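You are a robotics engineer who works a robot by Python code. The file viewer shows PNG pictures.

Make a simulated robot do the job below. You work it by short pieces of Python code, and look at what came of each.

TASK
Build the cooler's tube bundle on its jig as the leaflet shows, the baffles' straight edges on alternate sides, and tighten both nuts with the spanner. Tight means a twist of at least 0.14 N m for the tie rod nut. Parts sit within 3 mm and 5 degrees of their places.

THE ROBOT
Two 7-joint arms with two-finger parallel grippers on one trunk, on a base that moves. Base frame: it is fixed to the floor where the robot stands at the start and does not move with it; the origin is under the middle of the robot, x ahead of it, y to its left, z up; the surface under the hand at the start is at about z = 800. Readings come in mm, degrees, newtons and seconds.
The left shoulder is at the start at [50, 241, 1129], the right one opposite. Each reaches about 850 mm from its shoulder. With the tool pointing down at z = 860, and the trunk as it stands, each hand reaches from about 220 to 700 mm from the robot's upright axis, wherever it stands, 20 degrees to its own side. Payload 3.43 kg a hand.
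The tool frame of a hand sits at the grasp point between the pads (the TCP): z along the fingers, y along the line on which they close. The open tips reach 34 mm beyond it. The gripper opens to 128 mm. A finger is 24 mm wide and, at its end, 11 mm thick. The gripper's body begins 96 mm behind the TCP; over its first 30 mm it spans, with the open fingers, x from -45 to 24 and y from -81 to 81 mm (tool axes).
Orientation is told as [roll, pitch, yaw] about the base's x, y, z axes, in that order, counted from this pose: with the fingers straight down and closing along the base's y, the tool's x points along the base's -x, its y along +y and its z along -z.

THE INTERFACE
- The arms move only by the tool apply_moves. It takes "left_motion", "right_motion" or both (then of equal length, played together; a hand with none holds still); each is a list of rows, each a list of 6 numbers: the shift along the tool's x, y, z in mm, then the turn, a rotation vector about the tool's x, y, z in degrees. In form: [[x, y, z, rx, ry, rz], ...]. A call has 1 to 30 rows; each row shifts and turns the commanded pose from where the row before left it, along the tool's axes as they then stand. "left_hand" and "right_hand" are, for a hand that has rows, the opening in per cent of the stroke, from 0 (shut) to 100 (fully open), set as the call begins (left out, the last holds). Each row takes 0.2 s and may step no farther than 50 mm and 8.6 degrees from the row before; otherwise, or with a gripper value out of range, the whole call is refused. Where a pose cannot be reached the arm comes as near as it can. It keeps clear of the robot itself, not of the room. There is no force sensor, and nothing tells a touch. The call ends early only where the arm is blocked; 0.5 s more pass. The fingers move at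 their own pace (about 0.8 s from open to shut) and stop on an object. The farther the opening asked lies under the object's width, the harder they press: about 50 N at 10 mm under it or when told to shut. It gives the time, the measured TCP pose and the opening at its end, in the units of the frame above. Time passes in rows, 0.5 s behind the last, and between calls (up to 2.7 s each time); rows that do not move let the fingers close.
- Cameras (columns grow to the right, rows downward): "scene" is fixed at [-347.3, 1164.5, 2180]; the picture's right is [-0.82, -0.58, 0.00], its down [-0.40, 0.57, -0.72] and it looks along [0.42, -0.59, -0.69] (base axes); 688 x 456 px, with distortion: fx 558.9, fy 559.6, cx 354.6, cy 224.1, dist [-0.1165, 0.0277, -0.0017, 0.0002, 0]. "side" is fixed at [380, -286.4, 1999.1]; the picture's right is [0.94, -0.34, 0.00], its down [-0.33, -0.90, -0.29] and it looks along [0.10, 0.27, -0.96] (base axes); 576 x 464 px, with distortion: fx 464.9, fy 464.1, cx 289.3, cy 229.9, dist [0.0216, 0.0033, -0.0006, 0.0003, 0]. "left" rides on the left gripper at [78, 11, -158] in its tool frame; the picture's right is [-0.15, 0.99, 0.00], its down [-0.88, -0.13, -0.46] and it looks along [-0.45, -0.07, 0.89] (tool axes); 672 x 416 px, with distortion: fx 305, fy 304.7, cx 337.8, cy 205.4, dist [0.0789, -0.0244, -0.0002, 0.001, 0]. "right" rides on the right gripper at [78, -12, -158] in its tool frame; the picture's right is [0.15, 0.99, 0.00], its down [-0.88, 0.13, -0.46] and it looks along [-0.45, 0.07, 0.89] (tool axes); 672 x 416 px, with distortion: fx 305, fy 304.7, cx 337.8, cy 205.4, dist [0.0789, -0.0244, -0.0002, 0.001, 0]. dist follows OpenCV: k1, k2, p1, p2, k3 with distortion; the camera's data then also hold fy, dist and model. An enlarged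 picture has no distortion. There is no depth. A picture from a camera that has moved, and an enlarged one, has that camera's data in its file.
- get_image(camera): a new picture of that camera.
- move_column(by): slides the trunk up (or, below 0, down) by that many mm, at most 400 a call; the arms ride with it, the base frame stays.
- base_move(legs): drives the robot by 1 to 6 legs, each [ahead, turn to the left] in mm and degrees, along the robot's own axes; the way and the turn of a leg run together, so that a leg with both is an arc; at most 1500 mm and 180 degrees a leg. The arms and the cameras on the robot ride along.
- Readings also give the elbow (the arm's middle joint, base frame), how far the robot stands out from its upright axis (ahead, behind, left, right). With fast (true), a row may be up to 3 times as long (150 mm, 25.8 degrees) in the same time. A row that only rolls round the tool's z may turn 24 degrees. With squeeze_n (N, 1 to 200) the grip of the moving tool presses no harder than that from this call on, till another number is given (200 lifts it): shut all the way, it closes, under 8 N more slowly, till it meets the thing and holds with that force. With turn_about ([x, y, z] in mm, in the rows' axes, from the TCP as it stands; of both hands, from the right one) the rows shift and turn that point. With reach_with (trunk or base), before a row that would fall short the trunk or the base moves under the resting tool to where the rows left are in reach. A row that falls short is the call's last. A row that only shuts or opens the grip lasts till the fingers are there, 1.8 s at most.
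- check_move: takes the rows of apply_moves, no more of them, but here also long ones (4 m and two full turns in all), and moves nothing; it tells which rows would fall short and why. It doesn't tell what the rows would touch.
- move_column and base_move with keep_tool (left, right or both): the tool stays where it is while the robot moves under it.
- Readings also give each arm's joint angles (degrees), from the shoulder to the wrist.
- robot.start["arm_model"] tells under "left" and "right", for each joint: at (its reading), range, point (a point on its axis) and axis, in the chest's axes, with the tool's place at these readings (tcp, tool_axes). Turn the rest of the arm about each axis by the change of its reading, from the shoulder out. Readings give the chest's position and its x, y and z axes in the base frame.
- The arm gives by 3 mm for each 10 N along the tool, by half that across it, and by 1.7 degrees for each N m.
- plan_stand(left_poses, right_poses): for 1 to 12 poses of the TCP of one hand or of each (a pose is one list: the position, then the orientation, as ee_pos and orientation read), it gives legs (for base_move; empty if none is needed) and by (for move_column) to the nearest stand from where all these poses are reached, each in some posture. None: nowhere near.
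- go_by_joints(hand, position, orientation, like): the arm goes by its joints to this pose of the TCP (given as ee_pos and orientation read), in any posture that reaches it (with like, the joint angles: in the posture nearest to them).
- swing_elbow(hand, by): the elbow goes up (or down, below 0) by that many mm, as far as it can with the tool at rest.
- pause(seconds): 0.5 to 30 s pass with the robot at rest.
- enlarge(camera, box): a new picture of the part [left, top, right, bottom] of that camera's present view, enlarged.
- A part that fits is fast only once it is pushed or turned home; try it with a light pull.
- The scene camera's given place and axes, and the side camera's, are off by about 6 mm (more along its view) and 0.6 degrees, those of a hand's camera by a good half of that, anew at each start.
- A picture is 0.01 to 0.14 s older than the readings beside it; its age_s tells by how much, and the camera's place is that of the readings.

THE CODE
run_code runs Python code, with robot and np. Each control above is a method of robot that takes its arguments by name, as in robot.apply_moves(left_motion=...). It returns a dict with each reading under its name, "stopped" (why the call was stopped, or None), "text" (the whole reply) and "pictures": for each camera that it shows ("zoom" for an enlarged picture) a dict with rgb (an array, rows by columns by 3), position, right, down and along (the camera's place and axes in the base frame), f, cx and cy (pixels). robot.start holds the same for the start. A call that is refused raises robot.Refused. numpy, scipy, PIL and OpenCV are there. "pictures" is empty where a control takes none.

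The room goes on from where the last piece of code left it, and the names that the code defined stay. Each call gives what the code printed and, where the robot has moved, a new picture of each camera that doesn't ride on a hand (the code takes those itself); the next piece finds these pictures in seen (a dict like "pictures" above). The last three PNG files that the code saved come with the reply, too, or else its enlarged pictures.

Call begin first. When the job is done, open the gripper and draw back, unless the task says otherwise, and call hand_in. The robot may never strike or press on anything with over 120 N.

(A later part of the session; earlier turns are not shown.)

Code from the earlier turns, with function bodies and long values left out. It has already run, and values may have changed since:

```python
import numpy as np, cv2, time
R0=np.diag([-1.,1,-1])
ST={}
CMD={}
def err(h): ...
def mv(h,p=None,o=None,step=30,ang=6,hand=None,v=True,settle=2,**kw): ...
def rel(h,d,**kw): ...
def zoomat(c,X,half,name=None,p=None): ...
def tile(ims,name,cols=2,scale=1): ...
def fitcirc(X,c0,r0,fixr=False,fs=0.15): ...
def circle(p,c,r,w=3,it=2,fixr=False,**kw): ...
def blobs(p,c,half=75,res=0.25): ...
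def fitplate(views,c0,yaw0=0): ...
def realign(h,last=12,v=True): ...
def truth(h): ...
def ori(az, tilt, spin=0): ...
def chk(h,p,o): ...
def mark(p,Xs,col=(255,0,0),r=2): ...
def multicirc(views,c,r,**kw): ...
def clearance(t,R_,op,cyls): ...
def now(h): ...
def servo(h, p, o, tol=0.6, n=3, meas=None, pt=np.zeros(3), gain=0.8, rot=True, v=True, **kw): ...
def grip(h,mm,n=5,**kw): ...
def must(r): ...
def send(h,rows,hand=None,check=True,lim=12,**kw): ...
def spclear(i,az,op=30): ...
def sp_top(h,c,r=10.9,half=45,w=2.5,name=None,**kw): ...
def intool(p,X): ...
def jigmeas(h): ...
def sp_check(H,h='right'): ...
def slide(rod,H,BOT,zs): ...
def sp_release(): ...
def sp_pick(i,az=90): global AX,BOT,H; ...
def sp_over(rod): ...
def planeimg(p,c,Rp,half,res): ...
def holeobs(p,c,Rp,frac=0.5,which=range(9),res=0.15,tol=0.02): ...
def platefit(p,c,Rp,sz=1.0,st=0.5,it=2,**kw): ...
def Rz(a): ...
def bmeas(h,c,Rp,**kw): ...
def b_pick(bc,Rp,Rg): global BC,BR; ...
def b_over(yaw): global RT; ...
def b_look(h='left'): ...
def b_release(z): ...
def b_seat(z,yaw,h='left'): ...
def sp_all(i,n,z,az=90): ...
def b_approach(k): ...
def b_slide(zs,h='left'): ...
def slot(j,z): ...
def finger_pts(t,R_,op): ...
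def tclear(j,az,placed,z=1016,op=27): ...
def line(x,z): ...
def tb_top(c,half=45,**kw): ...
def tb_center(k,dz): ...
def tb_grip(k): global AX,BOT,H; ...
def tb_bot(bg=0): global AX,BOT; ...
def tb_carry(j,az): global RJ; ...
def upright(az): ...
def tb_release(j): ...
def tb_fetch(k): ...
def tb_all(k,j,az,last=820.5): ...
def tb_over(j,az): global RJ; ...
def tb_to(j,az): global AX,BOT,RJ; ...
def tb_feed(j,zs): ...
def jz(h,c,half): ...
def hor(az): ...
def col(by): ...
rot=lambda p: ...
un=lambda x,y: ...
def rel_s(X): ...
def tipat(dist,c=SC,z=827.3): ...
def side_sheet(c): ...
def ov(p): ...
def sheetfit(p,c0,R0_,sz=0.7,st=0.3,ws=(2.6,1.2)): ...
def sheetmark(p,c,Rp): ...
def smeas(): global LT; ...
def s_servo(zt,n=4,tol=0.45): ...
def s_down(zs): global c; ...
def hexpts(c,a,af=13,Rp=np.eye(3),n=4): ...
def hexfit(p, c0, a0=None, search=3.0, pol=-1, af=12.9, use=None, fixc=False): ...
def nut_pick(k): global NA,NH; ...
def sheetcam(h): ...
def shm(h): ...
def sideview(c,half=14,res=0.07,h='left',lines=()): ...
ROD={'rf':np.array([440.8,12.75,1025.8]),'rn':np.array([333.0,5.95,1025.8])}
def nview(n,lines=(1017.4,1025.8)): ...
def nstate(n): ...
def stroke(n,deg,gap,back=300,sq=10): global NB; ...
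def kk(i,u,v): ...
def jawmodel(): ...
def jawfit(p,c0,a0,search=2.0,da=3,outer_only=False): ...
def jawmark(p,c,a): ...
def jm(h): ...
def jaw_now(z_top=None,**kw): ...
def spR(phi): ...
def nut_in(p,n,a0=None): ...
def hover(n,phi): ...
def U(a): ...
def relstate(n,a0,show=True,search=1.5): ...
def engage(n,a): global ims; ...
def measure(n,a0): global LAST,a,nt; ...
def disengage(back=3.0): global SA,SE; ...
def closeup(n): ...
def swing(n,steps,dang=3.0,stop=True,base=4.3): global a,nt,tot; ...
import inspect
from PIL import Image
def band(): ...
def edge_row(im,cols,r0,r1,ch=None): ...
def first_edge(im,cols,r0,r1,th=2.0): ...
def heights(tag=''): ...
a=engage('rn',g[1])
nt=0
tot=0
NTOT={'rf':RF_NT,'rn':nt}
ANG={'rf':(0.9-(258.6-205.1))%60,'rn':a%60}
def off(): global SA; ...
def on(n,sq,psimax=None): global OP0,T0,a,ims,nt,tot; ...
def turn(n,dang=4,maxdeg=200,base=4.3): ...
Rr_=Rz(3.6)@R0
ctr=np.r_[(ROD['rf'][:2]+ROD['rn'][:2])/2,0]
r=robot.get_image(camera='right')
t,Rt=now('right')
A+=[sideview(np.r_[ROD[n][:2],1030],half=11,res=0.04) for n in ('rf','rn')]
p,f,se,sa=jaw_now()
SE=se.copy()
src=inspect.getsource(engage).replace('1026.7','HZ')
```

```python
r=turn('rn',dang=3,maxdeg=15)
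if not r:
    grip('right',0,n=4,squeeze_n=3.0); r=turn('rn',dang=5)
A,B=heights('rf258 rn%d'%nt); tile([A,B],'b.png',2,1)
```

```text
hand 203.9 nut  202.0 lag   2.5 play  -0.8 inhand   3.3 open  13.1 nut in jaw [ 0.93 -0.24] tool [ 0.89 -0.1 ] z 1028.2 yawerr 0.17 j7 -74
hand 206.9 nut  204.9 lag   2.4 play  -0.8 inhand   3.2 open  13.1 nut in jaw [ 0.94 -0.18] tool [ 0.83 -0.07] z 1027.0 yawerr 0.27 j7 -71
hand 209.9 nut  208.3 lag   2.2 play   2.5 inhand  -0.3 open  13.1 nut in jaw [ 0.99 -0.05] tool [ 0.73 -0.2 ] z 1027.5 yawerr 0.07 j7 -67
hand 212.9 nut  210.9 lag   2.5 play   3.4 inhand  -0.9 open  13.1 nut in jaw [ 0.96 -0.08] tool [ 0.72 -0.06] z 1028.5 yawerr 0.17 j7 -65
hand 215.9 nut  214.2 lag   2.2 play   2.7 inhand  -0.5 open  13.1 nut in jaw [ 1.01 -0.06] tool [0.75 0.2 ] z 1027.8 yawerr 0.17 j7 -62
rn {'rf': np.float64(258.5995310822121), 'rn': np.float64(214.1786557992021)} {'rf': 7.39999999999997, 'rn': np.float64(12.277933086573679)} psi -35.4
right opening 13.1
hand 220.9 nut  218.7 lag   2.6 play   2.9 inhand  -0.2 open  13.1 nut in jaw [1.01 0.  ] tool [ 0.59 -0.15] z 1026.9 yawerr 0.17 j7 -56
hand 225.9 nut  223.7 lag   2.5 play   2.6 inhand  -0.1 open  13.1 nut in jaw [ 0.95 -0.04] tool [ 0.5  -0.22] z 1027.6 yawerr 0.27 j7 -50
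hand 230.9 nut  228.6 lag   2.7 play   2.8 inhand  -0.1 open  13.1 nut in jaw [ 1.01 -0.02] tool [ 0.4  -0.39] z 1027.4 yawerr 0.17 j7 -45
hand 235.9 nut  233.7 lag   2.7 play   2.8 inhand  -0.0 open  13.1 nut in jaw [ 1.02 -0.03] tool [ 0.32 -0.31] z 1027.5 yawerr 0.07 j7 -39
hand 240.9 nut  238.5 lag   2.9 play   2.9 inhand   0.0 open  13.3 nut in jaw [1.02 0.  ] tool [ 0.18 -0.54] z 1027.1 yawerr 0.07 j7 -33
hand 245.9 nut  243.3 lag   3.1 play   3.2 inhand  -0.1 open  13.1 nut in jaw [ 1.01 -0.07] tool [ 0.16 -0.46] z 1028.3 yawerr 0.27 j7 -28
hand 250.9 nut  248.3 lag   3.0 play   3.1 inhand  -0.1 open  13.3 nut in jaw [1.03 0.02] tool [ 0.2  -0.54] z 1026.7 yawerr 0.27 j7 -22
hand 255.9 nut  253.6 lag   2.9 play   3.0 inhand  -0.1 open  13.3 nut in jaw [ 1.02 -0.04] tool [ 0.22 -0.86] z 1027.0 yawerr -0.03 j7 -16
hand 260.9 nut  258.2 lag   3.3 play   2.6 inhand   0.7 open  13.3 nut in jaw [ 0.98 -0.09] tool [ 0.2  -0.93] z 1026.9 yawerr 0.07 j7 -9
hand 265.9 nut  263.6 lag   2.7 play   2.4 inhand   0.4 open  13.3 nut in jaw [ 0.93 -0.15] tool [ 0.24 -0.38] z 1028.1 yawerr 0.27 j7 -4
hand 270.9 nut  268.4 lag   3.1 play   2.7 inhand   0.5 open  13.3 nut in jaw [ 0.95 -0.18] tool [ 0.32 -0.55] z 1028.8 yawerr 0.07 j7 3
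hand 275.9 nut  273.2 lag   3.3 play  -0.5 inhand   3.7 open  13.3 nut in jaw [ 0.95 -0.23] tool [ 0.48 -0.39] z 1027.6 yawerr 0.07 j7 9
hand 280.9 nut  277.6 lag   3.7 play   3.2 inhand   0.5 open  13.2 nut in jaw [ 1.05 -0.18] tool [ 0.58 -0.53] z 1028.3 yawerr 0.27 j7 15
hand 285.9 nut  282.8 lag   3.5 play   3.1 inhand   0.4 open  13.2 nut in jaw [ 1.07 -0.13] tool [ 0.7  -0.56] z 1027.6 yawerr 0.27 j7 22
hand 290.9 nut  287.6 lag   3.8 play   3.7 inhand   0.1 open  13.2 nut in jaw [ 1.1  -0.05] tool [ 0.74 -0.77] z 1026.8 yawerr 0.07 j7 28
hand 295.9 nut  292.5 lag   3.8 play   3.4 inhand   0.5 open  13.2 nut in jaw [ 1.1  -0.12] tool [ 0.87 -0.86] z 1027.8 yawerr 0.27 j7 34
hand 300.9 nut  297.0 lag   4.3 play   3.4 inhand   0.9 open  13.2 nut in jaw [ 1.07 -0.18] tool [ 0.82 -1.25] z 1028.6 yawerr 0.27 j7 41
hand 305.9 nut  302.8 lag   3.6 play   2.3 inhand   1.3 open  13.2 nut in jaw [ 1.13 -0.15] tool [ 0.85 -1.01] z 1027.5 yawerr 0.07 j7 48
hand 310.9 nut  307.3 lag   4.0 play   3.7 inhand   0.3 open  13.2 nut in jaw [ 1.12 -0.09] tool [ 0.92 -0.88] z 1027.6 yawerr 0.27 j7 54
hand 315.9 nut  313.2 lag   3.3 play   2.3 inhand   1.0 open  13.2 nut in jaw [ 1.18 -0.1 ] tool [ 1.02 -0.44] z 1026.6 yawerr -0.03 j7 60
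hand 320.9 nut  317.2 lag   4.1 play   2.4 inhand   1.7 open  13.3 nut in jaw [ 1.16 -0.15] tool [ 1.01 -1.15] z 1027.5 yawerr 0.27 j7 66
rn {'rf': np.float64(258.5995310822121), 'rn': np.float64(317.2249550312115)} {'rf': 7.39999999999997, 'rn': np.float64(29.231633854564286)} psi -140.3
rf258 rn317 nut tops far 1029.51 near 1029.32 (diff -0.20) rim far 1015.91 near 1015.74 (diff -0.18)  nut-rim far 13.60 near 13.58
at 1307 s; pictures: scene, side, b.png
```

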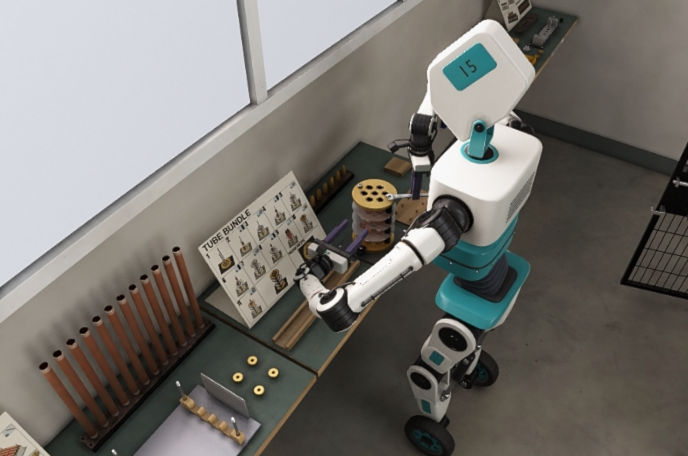

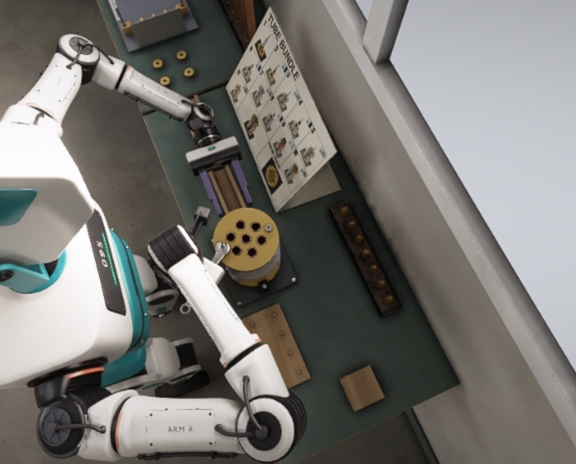

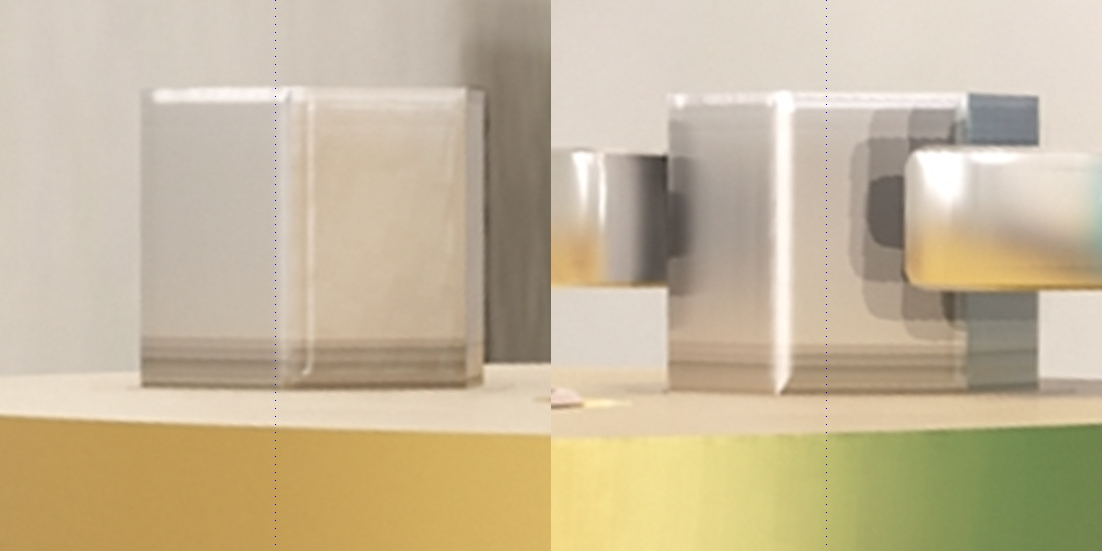

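```python
off(); on('rf',3.0)
psi=ST['right_orientation'][2]
r=turn('rf',dang=5,maxdeg=psi+120)
if not r:
    grip('right',0,n=4,squeeze_n=1.0); r=turn('rf',dang=3)
A,B=heights('rf%d rn%d'%(NTOT['rf'],NTOT['rn'])); tile([A,B],'b.png',2,1)
tile(band(),'a.png',2,1)
```

```text
right opening 12.8
in hand [ 0.03 -0.28  0.  ] -0.14899074674755752 3.96 12.8
right cmd [ 514.25   45.56 1082.1 ] [ 0.   0.  21.9] err [ 3.45 -3.66  0.7 ] [0.09 0.04 0.  ] open 12.8 q [  98   -3  -83   57  -87  100 -141]
jaw (array([ 446.39,   11.38, 1041.63]), np.float64(-142.72929193041682), np.float64(4.16)) [0.09 0.14 0.  ] -0.0944337862965483 nut [   0.33   -0.37 1029.1 ] (np.float64(7.29363415151553), np.float64(3.1))
nut angle vs expected -0.1063658484844403
nut in jaw [ 3.57 -3.98] dang -0.07 nut ang 7.27 head z 1041.6 in-hand [0.1  0.14] -0.03 open 12.8 q 4.27 3.24
nut in jaw [18.26 -0.54] dang 1.42 nut ang 9.2 head z 1028.9 in-hand [0.07 0.16] 0.42 open 12.8 q 4.73 2.22
nut in jaw [17.47 -0.49] dang -1.2 nut ang 6.58 head z 1028.0 in-hand [0.07 0.16] 0.41 open 12.8 q 4.69 2.28
nut in jaw [13.57  0.15] dang 0.56 nut ang 8.29 head z 1027.0 in-hand [0.08 0.16] 0.25 open 12.8 q 4.76 3.3
nut in jaw [8.55 0.14] dang -0.46 nut ang 7.36 head z 1026.1 in-hand [0.06 0.16] 0.47 open 12.8 q 4.65 4.89
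nut in jaw [5.6  0.02] dang -0.64 nut ang 7.53 head z 1028.1 in-hand [0.07 0.13] 0.83 open 12.8 q 4.29 4.62
nut in jaw [1.61 0.11] dang -0.31 nut ang 7.43 head z 1027.5 in-hand [0.06 0.15] 0.31 open 12.8 q 4.36 5.21
nut in jaw [1.03 0.07] dang -0.12 nut ang 7.61 head z 1028.2 in-hand [0.   0.14] 0.3 open 12.8 q 4.17 4.95
right opening 13.1
hand 258.4 nut  258.4 lag   0.3 play   0.4 inhand  -0.1 open  13.1 nut in jaw [1.01 0.18] tool [ 0.92 -0.2 ] z 1027.0 yawerr -0.03 j7 -140
hand 263.4 nut  260.1 lag   3.3 play   3.0 inhand   0.4 open  13.1 nut in jaw [ 1.07 -0.03] tool [ 0.97 -0.21] z 1027.4 yawerr 0.27 j7 -136
hand 268.4 nut  265.0 lag   3.6 play   3.4 inhand   0.2 open  13.1 nut in jaw [ 1.08 -0.05] tool [ 0.97 -0.34] z 1028.1 yawerr 0.07 j7 -131
hand 273.4 nut  269.9 lag   3.6 play   3.3 inhand   0.3 open  13.1 nut in jaw [ 1.1  -0.09] tool [ 1.04 -0.2 ] z 1028.1 yawerr 0.27 j7 -126
hand 278.4 nut  274.8 lag   3.9 play   3.7 inhand   0.2 open  13.1 nut in jaw [ 1.15 -0.01] tool [ 1.05 -0.42] z 1027.2 yawerr 0.07 j7 -121
hand 283.4 nut  279.8 lag   3.7 play   3.5 inhand   0.2 open  13.1 nut in jaw [ 1.13 -0.  ] tool [ 1.03 -0.51] z 1027.3 yawerr 0.07 j7 -116
hand 288.4 nut  285.0 lag   3.7 play   3.7 inhand  -0.0 open  13.1 nut in jaw [1.11 0.05] tool [ 0.95 -0.45] z 1026.7 yawerr 0.07 j7 -111
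hand 293.4 nut  289.5 lag   4.0 play   4.1 inhand  -0.1 open  13.1 nut in jaw [ 1.08 -0.03] tool [ 0.94 -0.47] z 1027.8 yawerr 0.17 j7 -106
hand 298.4 nut  294.7 lag   3.9 play   3.8 inhand   0.1 open  13.1 nut in jaw [ 1.04 -0.04] tool [ 0.86 -0.46] z 1028.1 yawerr 0.17 j7 -100
hand 303.4 nut  299.3 lag   4.2 play  -0.2 inhand   4.4 open  13.3 nut in jaw [ 0.81 -0.27] tool [ 0.81 -0.66] z 1028.5 yawerr 0.07 j7 -95
hand 308.4 nut  304.2 lag   4.2 play   4.0 inhand   0.2 open  13.3 nut in jaw [1.   0.02] tool [ 0.73 -0.93] z 1026.9 yawerr 0.27 j7 -90
hand 313.4 nut  309.1 lag   4.3 play   4.0 inhand   0.2 open  13.5 nut in jaw [ 1.01 -0.04] tool [ 0.77 -0.71] z 1027.7 yawerr 0.37 j7 -84
hand 318.4 nut  314.1 lag   4.2 play   3.9 inhand   0.3 open  13.0 nut in jaw [1.02 0.02] tool [ 0.79 -1.04] z 1027.0 yawerr 0.27 j7 -79
hand 323.4 nut  319.4 lag   4.0 play   3.8 inhand   0.1 open  13.0 nut in jaw [1.02 0.03] tool [ 0.85 -0.93] z 1026.7 yawerr 0.37 j7 -73
hand 328.4 nut  324.9 lag   3.7 play   3.9 inhand  -0.3 open  13.0 nut in jaw [ 0.97 -0.14] tool [ 1.02 -0.03] z 1029.3 yawerr 0.17 j7 -67
hand 333.4 nut  329.7 lag   3.6 play   4.0 inhand  -0.4 open  13.0 nut in jaw [ 0.95 -0.04] tool [ 1.04 -0.24] z 1027.9 yawerr 0.37 j7 -62
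hand 338.4 nut  334.8 lag   3.8 play   3.9 inhand  -0.1 open  13.4 nut in jaw [ 1.05 -0.06] tool [ 1.06 -0.52] z 1028.2 yawerr 0.07 j7 -56
hand 343.4 nut  340.1 lag   3.6 play   4.2 inhand  -0.7 open  13.4 nut in jaw [ 1.02 -0.05] tool [ 1.1  -0.06] z 1027.9 yawerr 0.07 j7 -49
hand 348.4 nut  344.7 lag   3.7 play   3.9 inhand  -0.2 open  13.4 nut in jaw [ 1.05 -0.04] tool [ 1.04 -0.3 ] z 1027.1 yawerr 0.27 j7 -43
hand 353.4 nut  349.4 lag   4.0 play   3.9 inhand   0.1 open  13.1 nut in jaw [ 1.01 -0.04] tool [ 0.98 -0.85] z 1027.6 yawerr 0.27 j7 -37
hand 358.4 nut  349.1 lag   9.2 play   4.5 inhand   4.6 open  19.3 nut in jaw [1.01 0.03] tool [-0.16 -4.74] z 1026.5 yawerr 0.47 j7 -31
TIGHT?
rf {'rf': np.float64(349.06124238534284), 'rn': np.float64(317.2249550312115)} {'rf': np.float64(36.9382886968692), 'rn': np.float64(29.231633854564286)} psi -77.7
rf349 rn317 nut tops far 1028.61 near 1028.61 (diff 0.00) rim far 1016.60 near 1015.11 (diff -1.49)  nut-rim far 12.01 near 13.50
at 1360 s; pictures: scene, side, b.png, a.png
```

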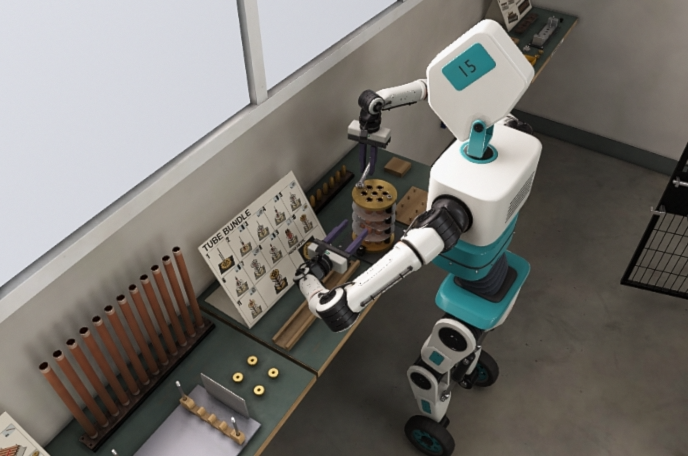

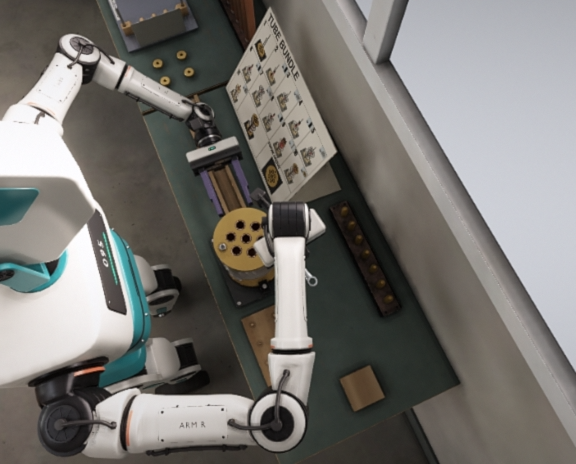

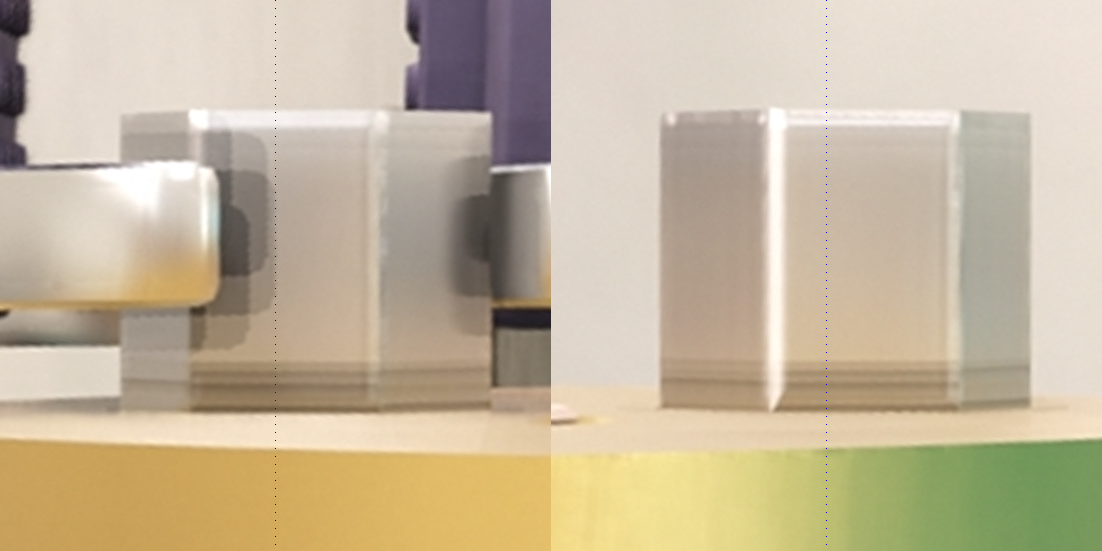

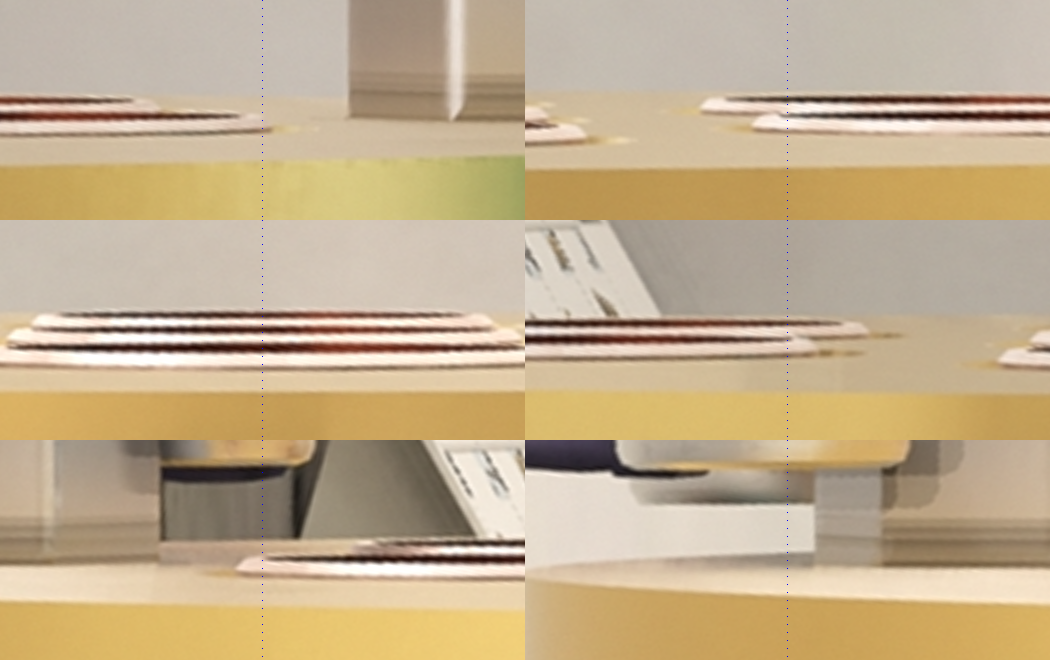

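```python
def back(n,deg):
    global tot
    pt=np.r_[LAST[1][:2],0]; k=int(np.ceil(deg/2.0))
    rows=[]
    for i in range(k):
        Rr=Rz(-deg/k); sh=pt-Rr@pt; rows.append([*map(float,sh),0.,0.,-deg/k])
    send('right',rows+[[0.]*6]); tot-=deg; measure(n,a)
r=robot.get_image(camera='right'); Image.fromarray(r['pictures']['right']['rgb']).save('r.png')
print(LAST[1],SE, err('right'))
back('rf',5.0)
t,Rt=now('right')
p=zoomat('left',t+Rt@np.array([0,0,28.]),50); Image.fromarray(p['rgb']).save('b.png')
r=robot.get_image(camera='right'); Image.fromarray(r['pictures']['right']['rgb']).save('r2.png')
```

```text
[80.23 -7.79 24.38] [80.39 -3.05 27.1 ] (array([ 8.83, -1.75, -0.73]), array([ 0.61, -1.4 ,  0.47]))
hand 353.4 nut  349.4 lag   4.2 play   0.3 inhand   3.9 open  13.8 nut in jaw [ 1.27 -0.28] tool [ 0.06 -0.71] z 1028.4 yawerr 0.07 j7 -37
at 1368 s; pictures: scene, side, r.png, b.png, r2.png
```

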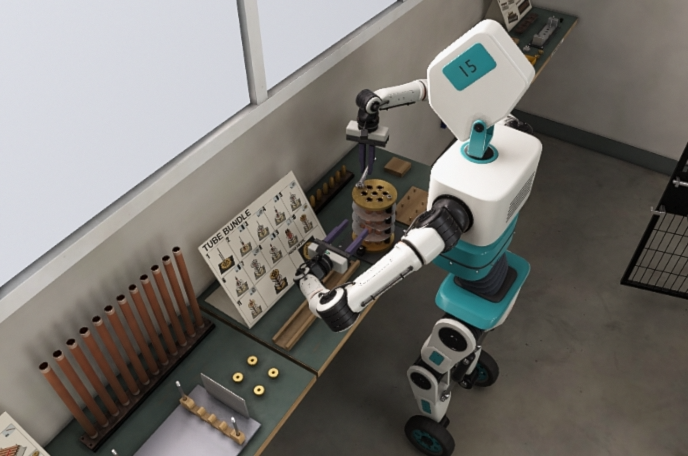

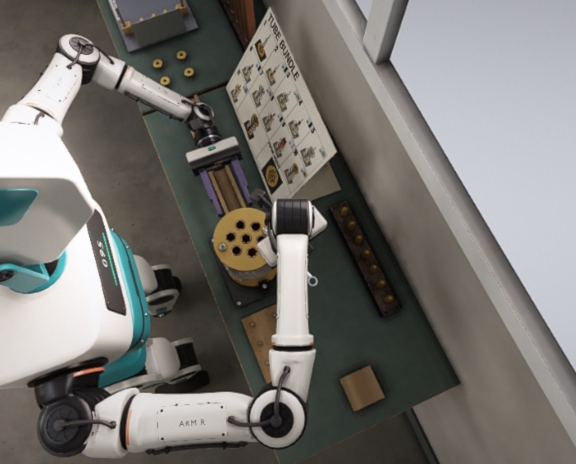

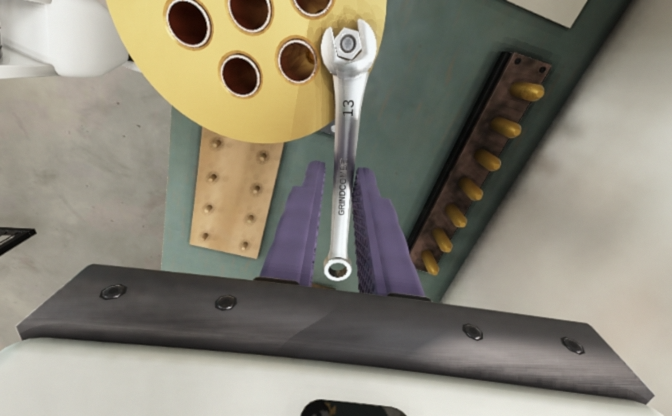

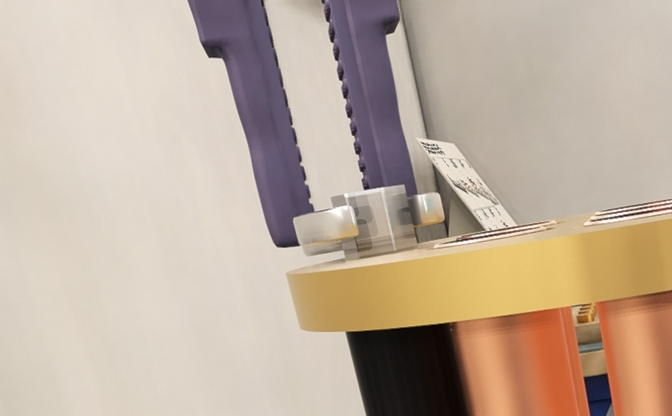

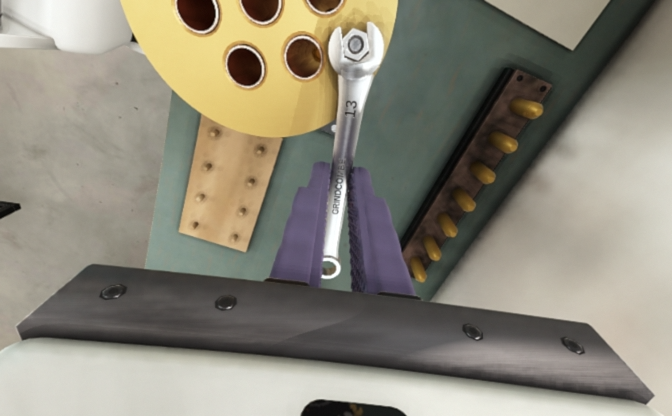

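```python
def perr():
    e=err('right'); R_=CMD['right'][1]; print('     err tool',R_.T@e[0],'rot tool',R_.T@e[1],'base',e[0],'chest',ST['chest position'])
perr()
back('rf',2.0); perr()
back('rf',1.0); perr()
```

```text
err tool [-4.61  5.42 -1.37] rot tool [-0.4   0.2  -0.07] base [ 6.52 -2.84  1.37] chest [0.4, 0.2, 1223.5]
hand 351.4 nut  349.3 lag   2.4 play   2.9 inhand  -0.5 open  13.5 nut in jaw [ 1.2  -0.17] tool [0.26 0.91] z 1026.9 yawerr -0.03 j7 -39
     err tool [-5.47  1.71  0.33] rot tool [-0.3  -0.    0.03] base [ 3.38 -4.62 -0.33] chest [-0.1, 0.3, 1223.5]
hand 350.4 nut  349.0 lag   1.6 play   2.8 inhand  -1.2 open  13.4 nut in jaw [ 1.05 -0.17] tool [0.26 0.87] z 1027.1 yawerr 0.07 j7 -40
     err tool [-5.09  1.96 -0.67] rot tool [-0.2  -0.1  -0.07] base [ 3.57 -4.13  0.67] chest [-0.0, 0.2, 1223.5]
at 1372 s; pictures: scene, side, 4413_zoom.png, 4417_zoom.png
```

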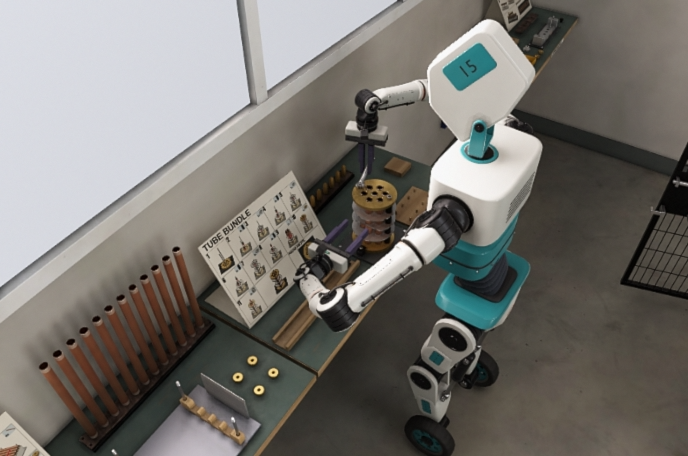

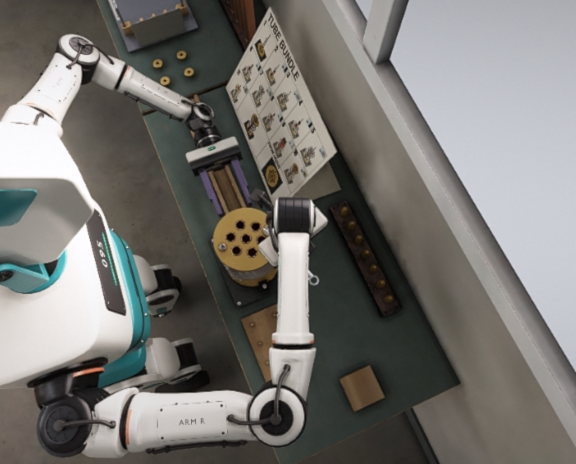

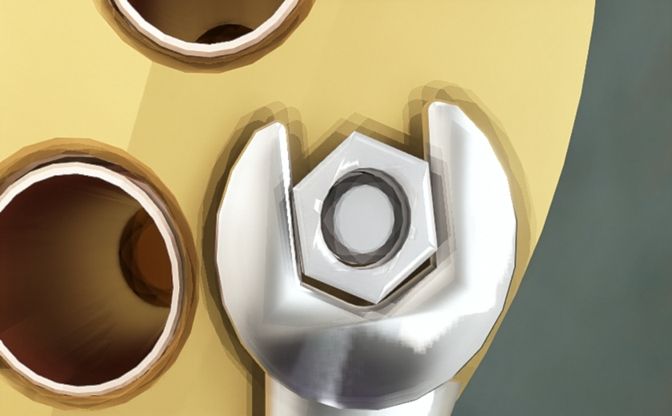

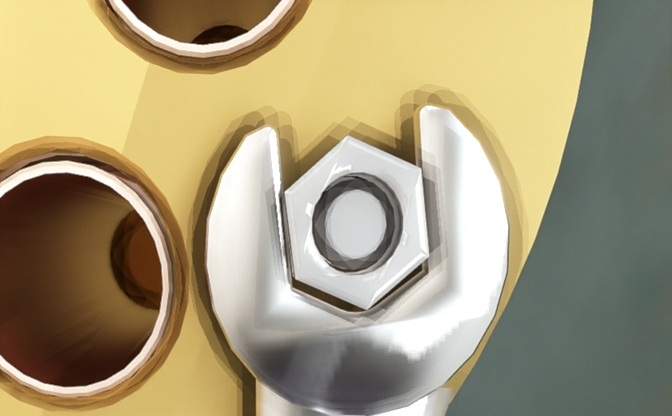

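```python
NTOT['rf']=nt; ANG['rf']=a%60
grip('right',0,n=4,squeeze_n=30); measure('rf',a)
disengage(back=1.0); SA=15.5
t,Rt=now('right')
Image.fromarray(sideview(t+Rt@np.array([30,0,28.]),half=28,res=0.08)).save('a.png'); print(t)
on('rn',3.0); perr()
Image.fromarray(closeup('rn')).save('b.png')
```

```text
right opening 12.6
hand 350.4 nut  349.4 lag   1.3 play   1.9 inhand  -0.6 open  12.6 nut in jaw [ 0.71 -0.09] tool [0.28 0.53] z 1026.9 yawerr -0.13 j7 -40
right opening 12.6
in hand [-0.72  0.49  0.  ] -0.3104567963916338 4.1 12.6
[ 482.24  -77.47 1083.25]
right cmd [ 410.2   -13.91 1082.1 ] [ -0.     0.   -16.27] err [ 5.5  -2.39  0.7 ] [ 0.01 -0.32 -0.13] open 12.6 q [ 96  16 -80  96 -83 101 -82]
jaw (array([ 339.78,    2.71, 1041.56]), np.float64(178.7428225831826), np.float64(4.38)) [-0.04 -0.05  0.  ] -0.8416166401760279 nut [  -0.04    0.25 1029.1 ] (np.float64(28.77936905649479), np.float64(3.36))
nut angle vs expected -0.45226479806949627
nut in jaw [ 6.9  -3.35] dang 0.09 nut ang 28.81 head z 1041.6 in-hand [-0.05 -0.05] -0.86 open 12.6 q 4.31 3.3
nut in jaw [17.83  0.08] dang -0.21 nut ang 29.05 head z 1026.9 in-hand [ 0.02 -0.09] -0.35 open 12.6 q 4.6 2.43
nut in jaw [17.07 -0.58] dang 0.33 nut ang 29.64 head z 1028.1 in-hand [ 0.01 -0.12] -0.34 open 12.6 q 4.39 2.54
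nut in jaw [13.58  0.26] dang -0.27 nut ang 29.18 head z 1027.9 in-hand [ 0.02 -0.16] -0.3 open 12.6 q 4.4 3.52
nut in jaw [ 9.84 -0.19] dang -1.87 nut ang 29.45 head z 1027.6 in-hand [-0.01 -0.22] 1.69 open 12.6 q 4.25 4.61
nut in jaw [ 5.07 -0.14] dang -1.56 nut ang 29.72 head z 1027.2 in-hand [-0.03 -0.28] 1.62 open 12.6 q 4.31 5.17
nut in jaw [2.02 0.06] dang 0.16 nut ang 29.59 head z 1026.8 in-hand [-0.01 -0.21] -0.2 open 12.6 q 4.46 5.41
nut in jaw [1.11 0.09] dang 0.57 nut ang 29.73 head z 1027.4 in-hand [-0.13 -0.19] -0.45 open 12.6 q 4.24 5.09
right opening 13.1
hand 316.7 nut  316.7 lag   0.3 play   1.1 inhand  -0.7 open  13.1 nut in jaw [1.04 0.14] tool [ 0.84 -0.67] z 1027.1 yawerr 0.08 j7 -81
     err tool [-3.64 -2.92  0.64] rot tool [-0.   -0.4  -0.08] base [ 2.68 -3.82 -0.64] chest [0.1, -0.7, 1218.2]
at 1390 s; pictures: scene, side, a.png, b.png
```

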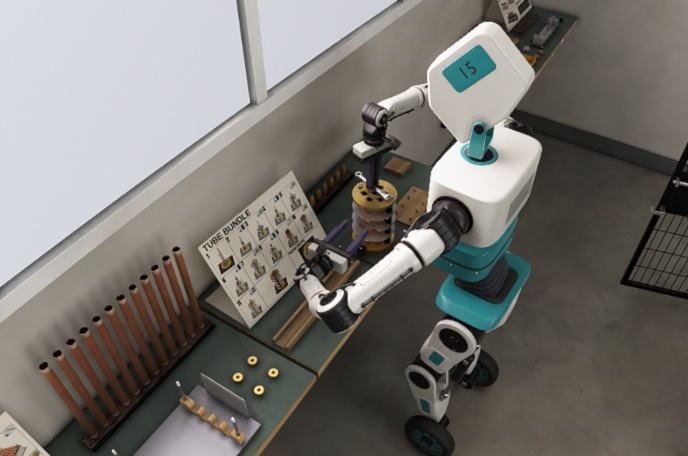

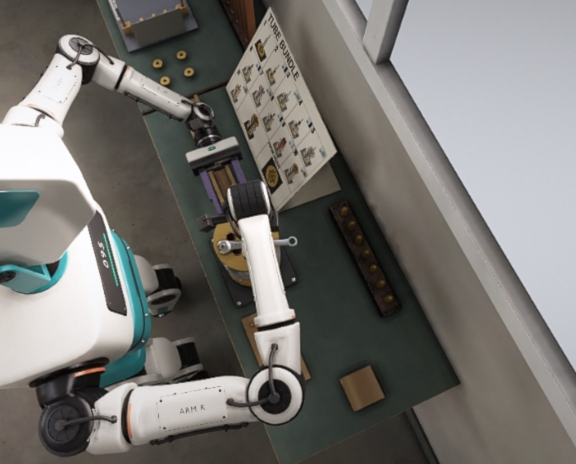

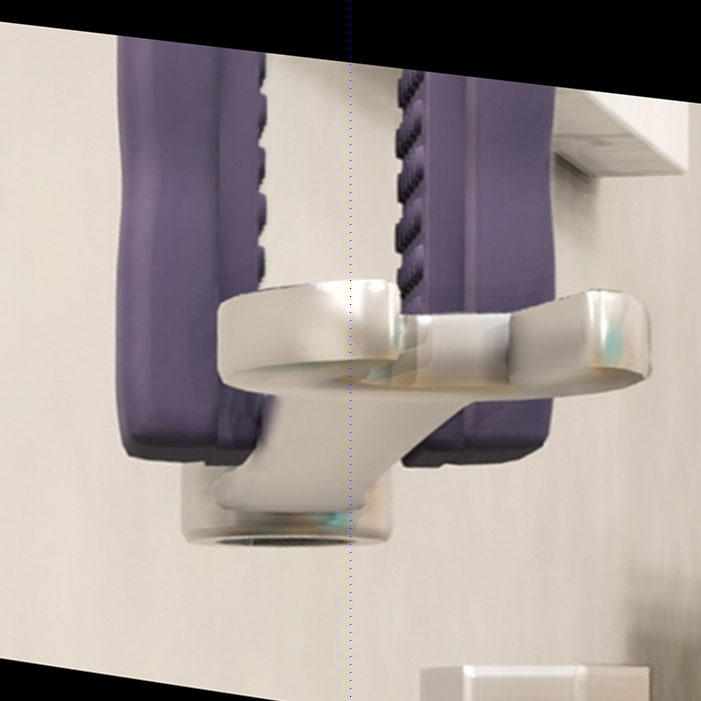

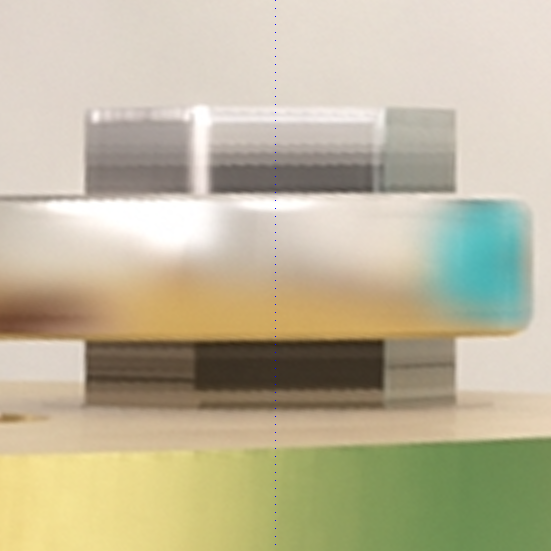

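```python
for i in range(30):
    r=swing('rn',1,dang=2,base=5.0); perr()
    if r: break
NTOT['rn']=nt; ANG['rn']=a%60; print(NTOT,ST['right_orientation'])
Image.fromarray(closeup('rn')).save('b.png')
r=robot.get_image(camera='right'); Image.fromarray(r['pictures']['right']['rgb']).save('r.png')
```

```text
hand 318.7 nut  316.8 lag   2.1 play   2.3 inhand  -0.2 open  13.1 nut in jaw [ 1.15 -0.  ] tool [ 0.92 -0.77] z 1027.7 yawerr 0.18 j7 -80
     err tool [-5.15 -1.57  0.14] rot tool [ 0.1   0.3  -0.18] base [ 4.4  -3.1  -0.14] chest [0.1, -0.6, 1218.2]
hand 320.7 nut  317.0 lag   3.9 play   0.1 inhand   3.8 open  13.1 nut in jaw [ 0.9  -0.25] tool [ 0.8  -0.92] z 1027.7 yawerr 0.28 j7 -77
     err tool [-5.92 -1.56 -0.36] rot tool [-0.1  -0.3  -0.28] base [ 5.02 -3.51  0.36] chest [0.4, -0.5, 1218.2]
hand 322.7 nut  319.2 lag   3.8 play  -0.5 inhand   4.3 open  13.4 nut in jaw [ 0.92 -0.26] tool [ 0.73 -1.17] z 1027.7 yawerr 0.08 j7 -75
     err tool [-4.83 -1.43  0.44] rot tool [-0.3   0.   -0.08] base [ 3.93 -3.15 -0.44] chest [0.2, -0.5, 1218.2]
hand 324.7 nut  321.0 lag   3.8 play   4.0 inhand  -0.1 open  13.2 nut in jaw [ 1.12 -0.1 ] tool [ 0.74 -0.72] z 1027.9 yawerr 0.27 j7 -73
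     err tool [-4.59 -0.25  0.34] rot tool [-0.3   0.2  -0.27] base [ 4.09 -2.11 -0.34] chest [0.4, -0.2, 1218.2]
hand 326.7 nut  323.4 lag   3.5 play   3.8 inhand  -0.3 open  13.2 nut in jaw [ 1.1  -0.12] tool [ 0.68 -0.42] z 1028.4 yawerr 0.28 j7 -71
     err tool [-4.99 -0.69 -0.56] rot tool [-0.3   0.   -0.28] base [ 4.18 -2.82  0.56] chest [0.8, 0.6, 1219.3]
hand 328.7 nut  325.1 lag   3.6 play   3.9 inhand  -0.2 open  13.2 nut in jaw [ 1.07 -0.06] tool [ 0.62 -0.8 ] z 1028.2 yawerr 0.38 j7 -69
     err tool [-6.11 -0.67 -0.66] rot tool [-0.2   0.   -0.38] base [ 5.07 -3.48  0.66] chest [0.3, 0.7, 1219.3]
hand 330.7 nut  327.1 lag   3.8 play   4.1 inhand  -0.3 open  13.2 nut in jaw [ 1.06 -0.05] tool [ 0.61 -0.8 ] z 1027.7 yawerr 0.28 j7 -67
     err tool [-4.69 -0.8  -0.06] rot tool [-0.1   0.1  -0.28] base [ 3.65 -3.05  0.06] chest [0.3, 0.6, 1219.3]
hand 332.7 nut  329.1 lag   3.7 play   4.0 inhand  -0.3 open  13.2 nut in jaw [ 1.09 -0.04] tool [ 0.62 -0.61] z 1027.1 yawerr 0.28 j7 -65
     err tool [-5.65  0.29  0.54] rot tool [-0.4   0.   -0.28] base [ 4.94 -2.77 -0.54] chest [0.3, 0.7, 1219.3]
hand 334.7 nut  331.2 lag   3.5 play   3.7 inhand  -0.2 open  13.2 nut in jaw [ 1.09 -0.09] tool [ 0.64 -0.58] z 1027.9 yawerr 0.37 j7 -63
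     err tool [-5.58  1.18  0.44] rot tool [-0.3   0.2  -0.37] base [ 5.28 -2.16 -0.44] chest [1.4, 0.6, 1218.8]
hand 336.7 nut  333.5 lag   3.8 play   3.8 inhand  -0.1 open  13.2 nut in jaw [ 1.06 -0.02] tool [ 0.57 -0.58] z 1026.8 yawerr -0.12 j7 -60
     err tool [-6.25  0.6   0.34] rot tool [ 0.   -0.1   0.12] base [ 5.4  -3.21 -0.34] chest [1.6, 0.6, 1218.8]
hand 338.7 nut  335.8 lag   3.2 play   3.4 inhand  -0.2 open  13.2 nut in jaw [ 1.07 -0.06] tool [ 0.6  -0.33] z 1027.6 yawerr 0.08 j7 -58
     err tool [-4.99  1.11  0.27] rot tool [-0.2  -0.1  -0.08] base [ 4.61 -2.21 -0.27] chest [1.7, 0.6, 1218.8]
hand 340.7 nut  337.6 lag   3.3 play   3.7 inhand  -0.4 open  13.2 nut in jaw [ 1.05 -0.09] tool [ 0.58 -0.29] z 1028.0 yawerr 0.18 j7 -56
     err tool [-5.57 -0.24 -0.13] rot tool [-0.2  -0.3  -0.18] base [ 4.1  -3.77  0.13] chest [1.7, 0.5, 1218.8]
hand 342.7 nut  339.3 lag   3.7 play   3.7 inhand  -0.1 open  13.2 nut in jaw [ 1.05 -0.04] tool [ 0.53 -0.8 ] z 1027.9 yawerr 0.18 j7 -54
     err tool [-5.74  1.96 -0.93] rot tool [-0.   -0.1  -0.18] base [ 5.57 -2.4   0.93] chest [1.8, 0.4, 1218.8]
hand 344.7 nut  341.6 lag   3.3 play   3.5 inhand  -0.2 open  13.2 nut in jaw [ 1.03 -0.  ] tool [ 0.51 -0.49] z 1027.4 yawerr 0.28 j7 -52
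     err tool [-4.37  1.06  0.17] rot tool [-0.1  -0.2  -0.28] base [ 3.87 -2.29 -0.17] chest [1.7, 0.5, 1218.8]
hand 346.7 nut  343.8 lag   3.2 play   3.2 inhand   0.0 open  13.2 nut in jaw [ 1.03 -0.05] tool [ 0.51 -0.48] z 1028.1 yawerr 0.18 j7 -49
     err tool [-4.96  0.34  0.37] rot tool [-0.3  -0.1  -0.18] base [ 3.68 -3.34 -0.37] chest [1.7, 0.5, 1218.8]
hand 348.7 nut  345.9 lag   3.3 play   3.4 inhand  -0.1 open  13.2 nut in jaw [ 1.   -0.09] tool [ 0.5  -0.35] z 1028.6 yawerr -0.12 j7 -47
     err tool [-5.66  1.73 -2.03] rot tool [ 0.   -0.4   0.12] base [ 5.06 -3.06  2.03] chest [1.6, 0.5, 1218.8]
hand 350.7 nut  347.5 lag   3.5 play   3.5 inhand  -0.0 open  13.2 nut in jaw [ 1.04 -0.06] tool [ 0.51 -0.39] z 1028.3 yawerr 0.08 j7 -45
     err tool [-4.53  2.23 -0.72] rot tool [-0.2   0.1  -0.08] base [ 4.62 -2.05  0.72] chest [1.6, 0.7, 1218.8]
hand 352.7 nut  349.7 lag   3.2 play   3.3 inhand  -0.1 open  13.2 nut in jaw [ 1.06 -0.06] tool [ 0.5  -0.33] z 1028.3 yawerr 0.18 j7 -43
     err tool [-4.32  1.62 -1.42] rot tool [-0.1   0.   -0.18] base [ 3.93 -2.42  1.42] chest [1.6, 0.6, 1218.8]
hand 354.7 nut  351.8 lag   3.3 play   3.9 inhand  -0.5 open  13.2 nut in jaw [ 1.01 -0.05] tool [ 0.49 -0.32] z 1028.1 yawerr -0.02 j7 -40
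     err tool [-4.52  2.05 -0.12] rot tool [-0.2  -0.3   0.02] base [ 4.31 -2.46  0.12] chest [1.8, 0.5, 1218.8]
hand 356.7 nut  353.1 lag   3.7 play   3.3 inhand   0.4 open  13.2 nut in jaw [ 1.05 -0.08] tool [ 0.49 -0.62] z 1028.8 yawerr 0.37 j7 -39
     err tool [-4.21  2.9  -1.42] rot tool [-0.2   0.3  -0.37] base [ 4.75 -1.88  1.42] chest [1.5, 0.7, 1218.8]
hand 358.7 nut  355.5 lag   3.5 play   3.3 inhand   0.3 open  13.2 nut in jaw [ 1.13 -0.06] tool [ 0.47 -0.53] z 1027.9 yawerr 0.08 j7 -36
     err tool [-4.63  3.53 -0.01] rot tool [-0.2   0.   -0.08] base [ 5.44 -2.07  0.01] chest [1.7, 0.4, 1218.8]
hand 360.7 nut  357.9 lag   3.4 play   3.2 inhand   0.2 open  13.2 nut in jaw [ 1.16 -0.09] tool [ 0.5 -0.4] z 1028.4 yawerr -0.12 j7 -33
     err tool [-4.58  1.86 -0.71] rot tool [-0.2   0.1   0.12] base [ 3.89 -3.05  0.71] chest [1.8, 0.5, 1218.8]
hand 362.7 nut  358.3 lag   4.4 play   3.4 inhand   1.0 open  13.5 nut in jaw [ 1.1  -0.07] tool [ 0.31 -1.63] z 1028.0 yawerr 0.48 j7 -32
     err tool [-4.64  5.34 -0.93] rot tool [-0.4   0.1  -0.48] base [ 6.89 -1.61  0.93] chest [1.7, 0.4, 1219.0]
hand 364.7 nut  358.3 lag   6.5 play   3.6 inhand   2.9 open  14.4 nut in jaw [ 1.12 -0.11] tool [-0.08 -4.31] z 1029.5 yawerr 0.37 j7 -29
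TIGHT?
     err tool [-4.04  6.78 -2.83] rot tool [-1.3   0.3  -0.37] base [ 7.86 -0.69  2.83] chest [1.2, 0.9, 1218.6]
{'rf': np.float64(349.02555677207965), 'rn': np.float64(358.30232100476286)} [1.3, 0.3, -63.8]
at 1411 s; pictures: scene, side, b.png, r.png
```

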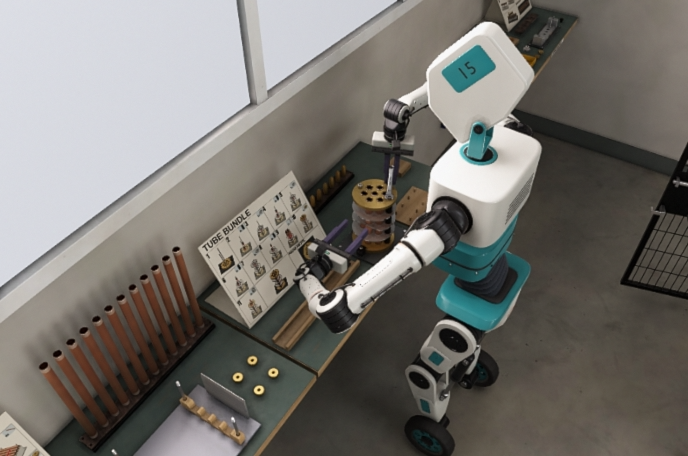

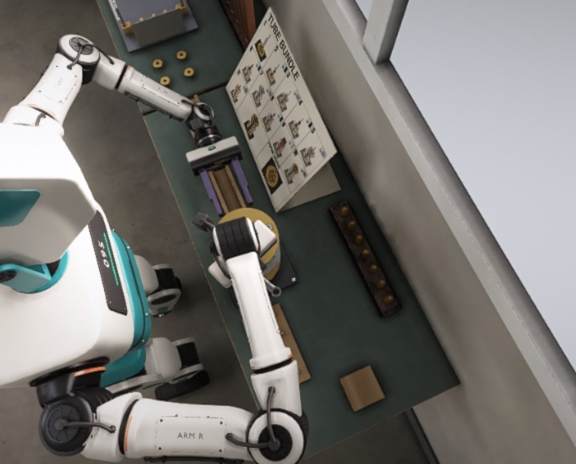

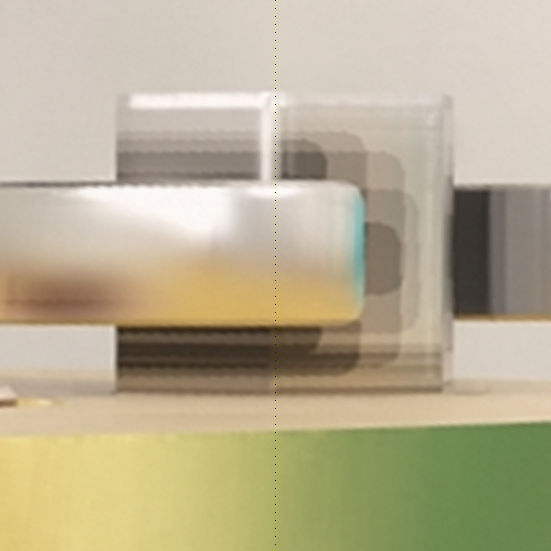

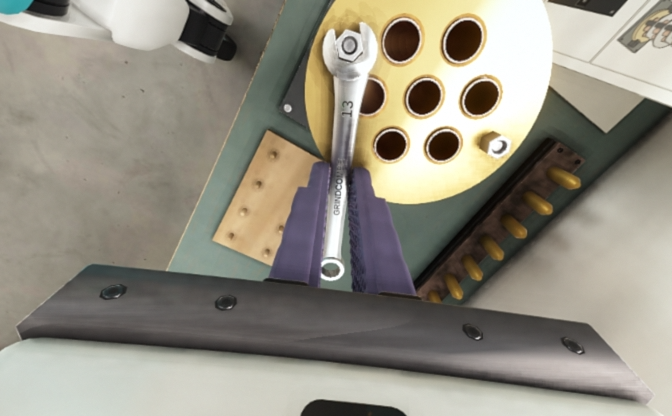

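```python
swing('rn',1,dang=1.5,stop=False); perr()
if ST['right_opening']<16.5: swing('rn',1,dang=1.0,stop=False); perr()
robot.pause(seconds=1.0); measure('rn',a); perr()
r=robot.get_image(camera='right'); Image.fromarray(r['pictures']['right']['rgb']).save('r.png')
back('rn',tot-nt-4.0); perr()
grip('right',0,n=4,squeeze_n=8); 
back('rn',2.0); perr()
NTOT['rn']=nt; ANG['rn']=a%60
Image.fromarray(closeup('rn')).save('b.png')
```

```text
hand 366.2 nut  358.4 lag   7.9 play   3.8 inhand   4.1 open  17.7 nut in jaw [ 1.07 -0.04] tool [-0.44 -4.52] z 1028.0 yawerr 0.17 j7 -27
     err tool [-4.02  7.74 -2.13] rot tool [-1.3   0.1  -0.17] base [ 8.7  -0.47  2.13] chest [1.5, 1.0, 1218.6]
hand 366.2 nut  358.4 lag   7.9 play   3.7 inhand   4.3 open  17.7 nut in jaw [ 1.08 -0.04] tool [-0.44 -4.16] z 1028.3 yawerr 0.17 j7 -27
     err tool [-4.02  7.74 -2.13] rot tool [-1.3   0.1  -0.17] base [ 8.7  -0.47  2.13] chest [1.5, 1.0, 1218.6]
hand 362.4 nut  358.2 lag   4.5 play   3.6 inhand   0.9 open  18.2 nut in jaw [ 1.07 -0.09] tool [0.17 0.3 ] z 1027.7 yawerr 0.04 j7 -31
     err tool [-4.97  2.04 -1.83] rot tool [-0.7  -0.4  -0.04] base [ 4.15 -3.42  1.83] chest [0.6, -0.2, 1219.1]
right opening 13.5
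hand 360.4 nut  358.0 lag   2.9 play   4.0 inhand  -1.1 open  13.4 nut in jaw [ 1.08 -0.05] tool [0.26 0.34] z 1026.9 yawerr -0.06 j7 -33
     err tool [-3.58  2.49 -0.73] rot tool [-0.3  -0.1   0.06] base [ 3.95 -1.85  0.73] chest [-0.2, -0.0, 1218.6]
at 1424 s; pictures: scene, side, r.png, b.png
```

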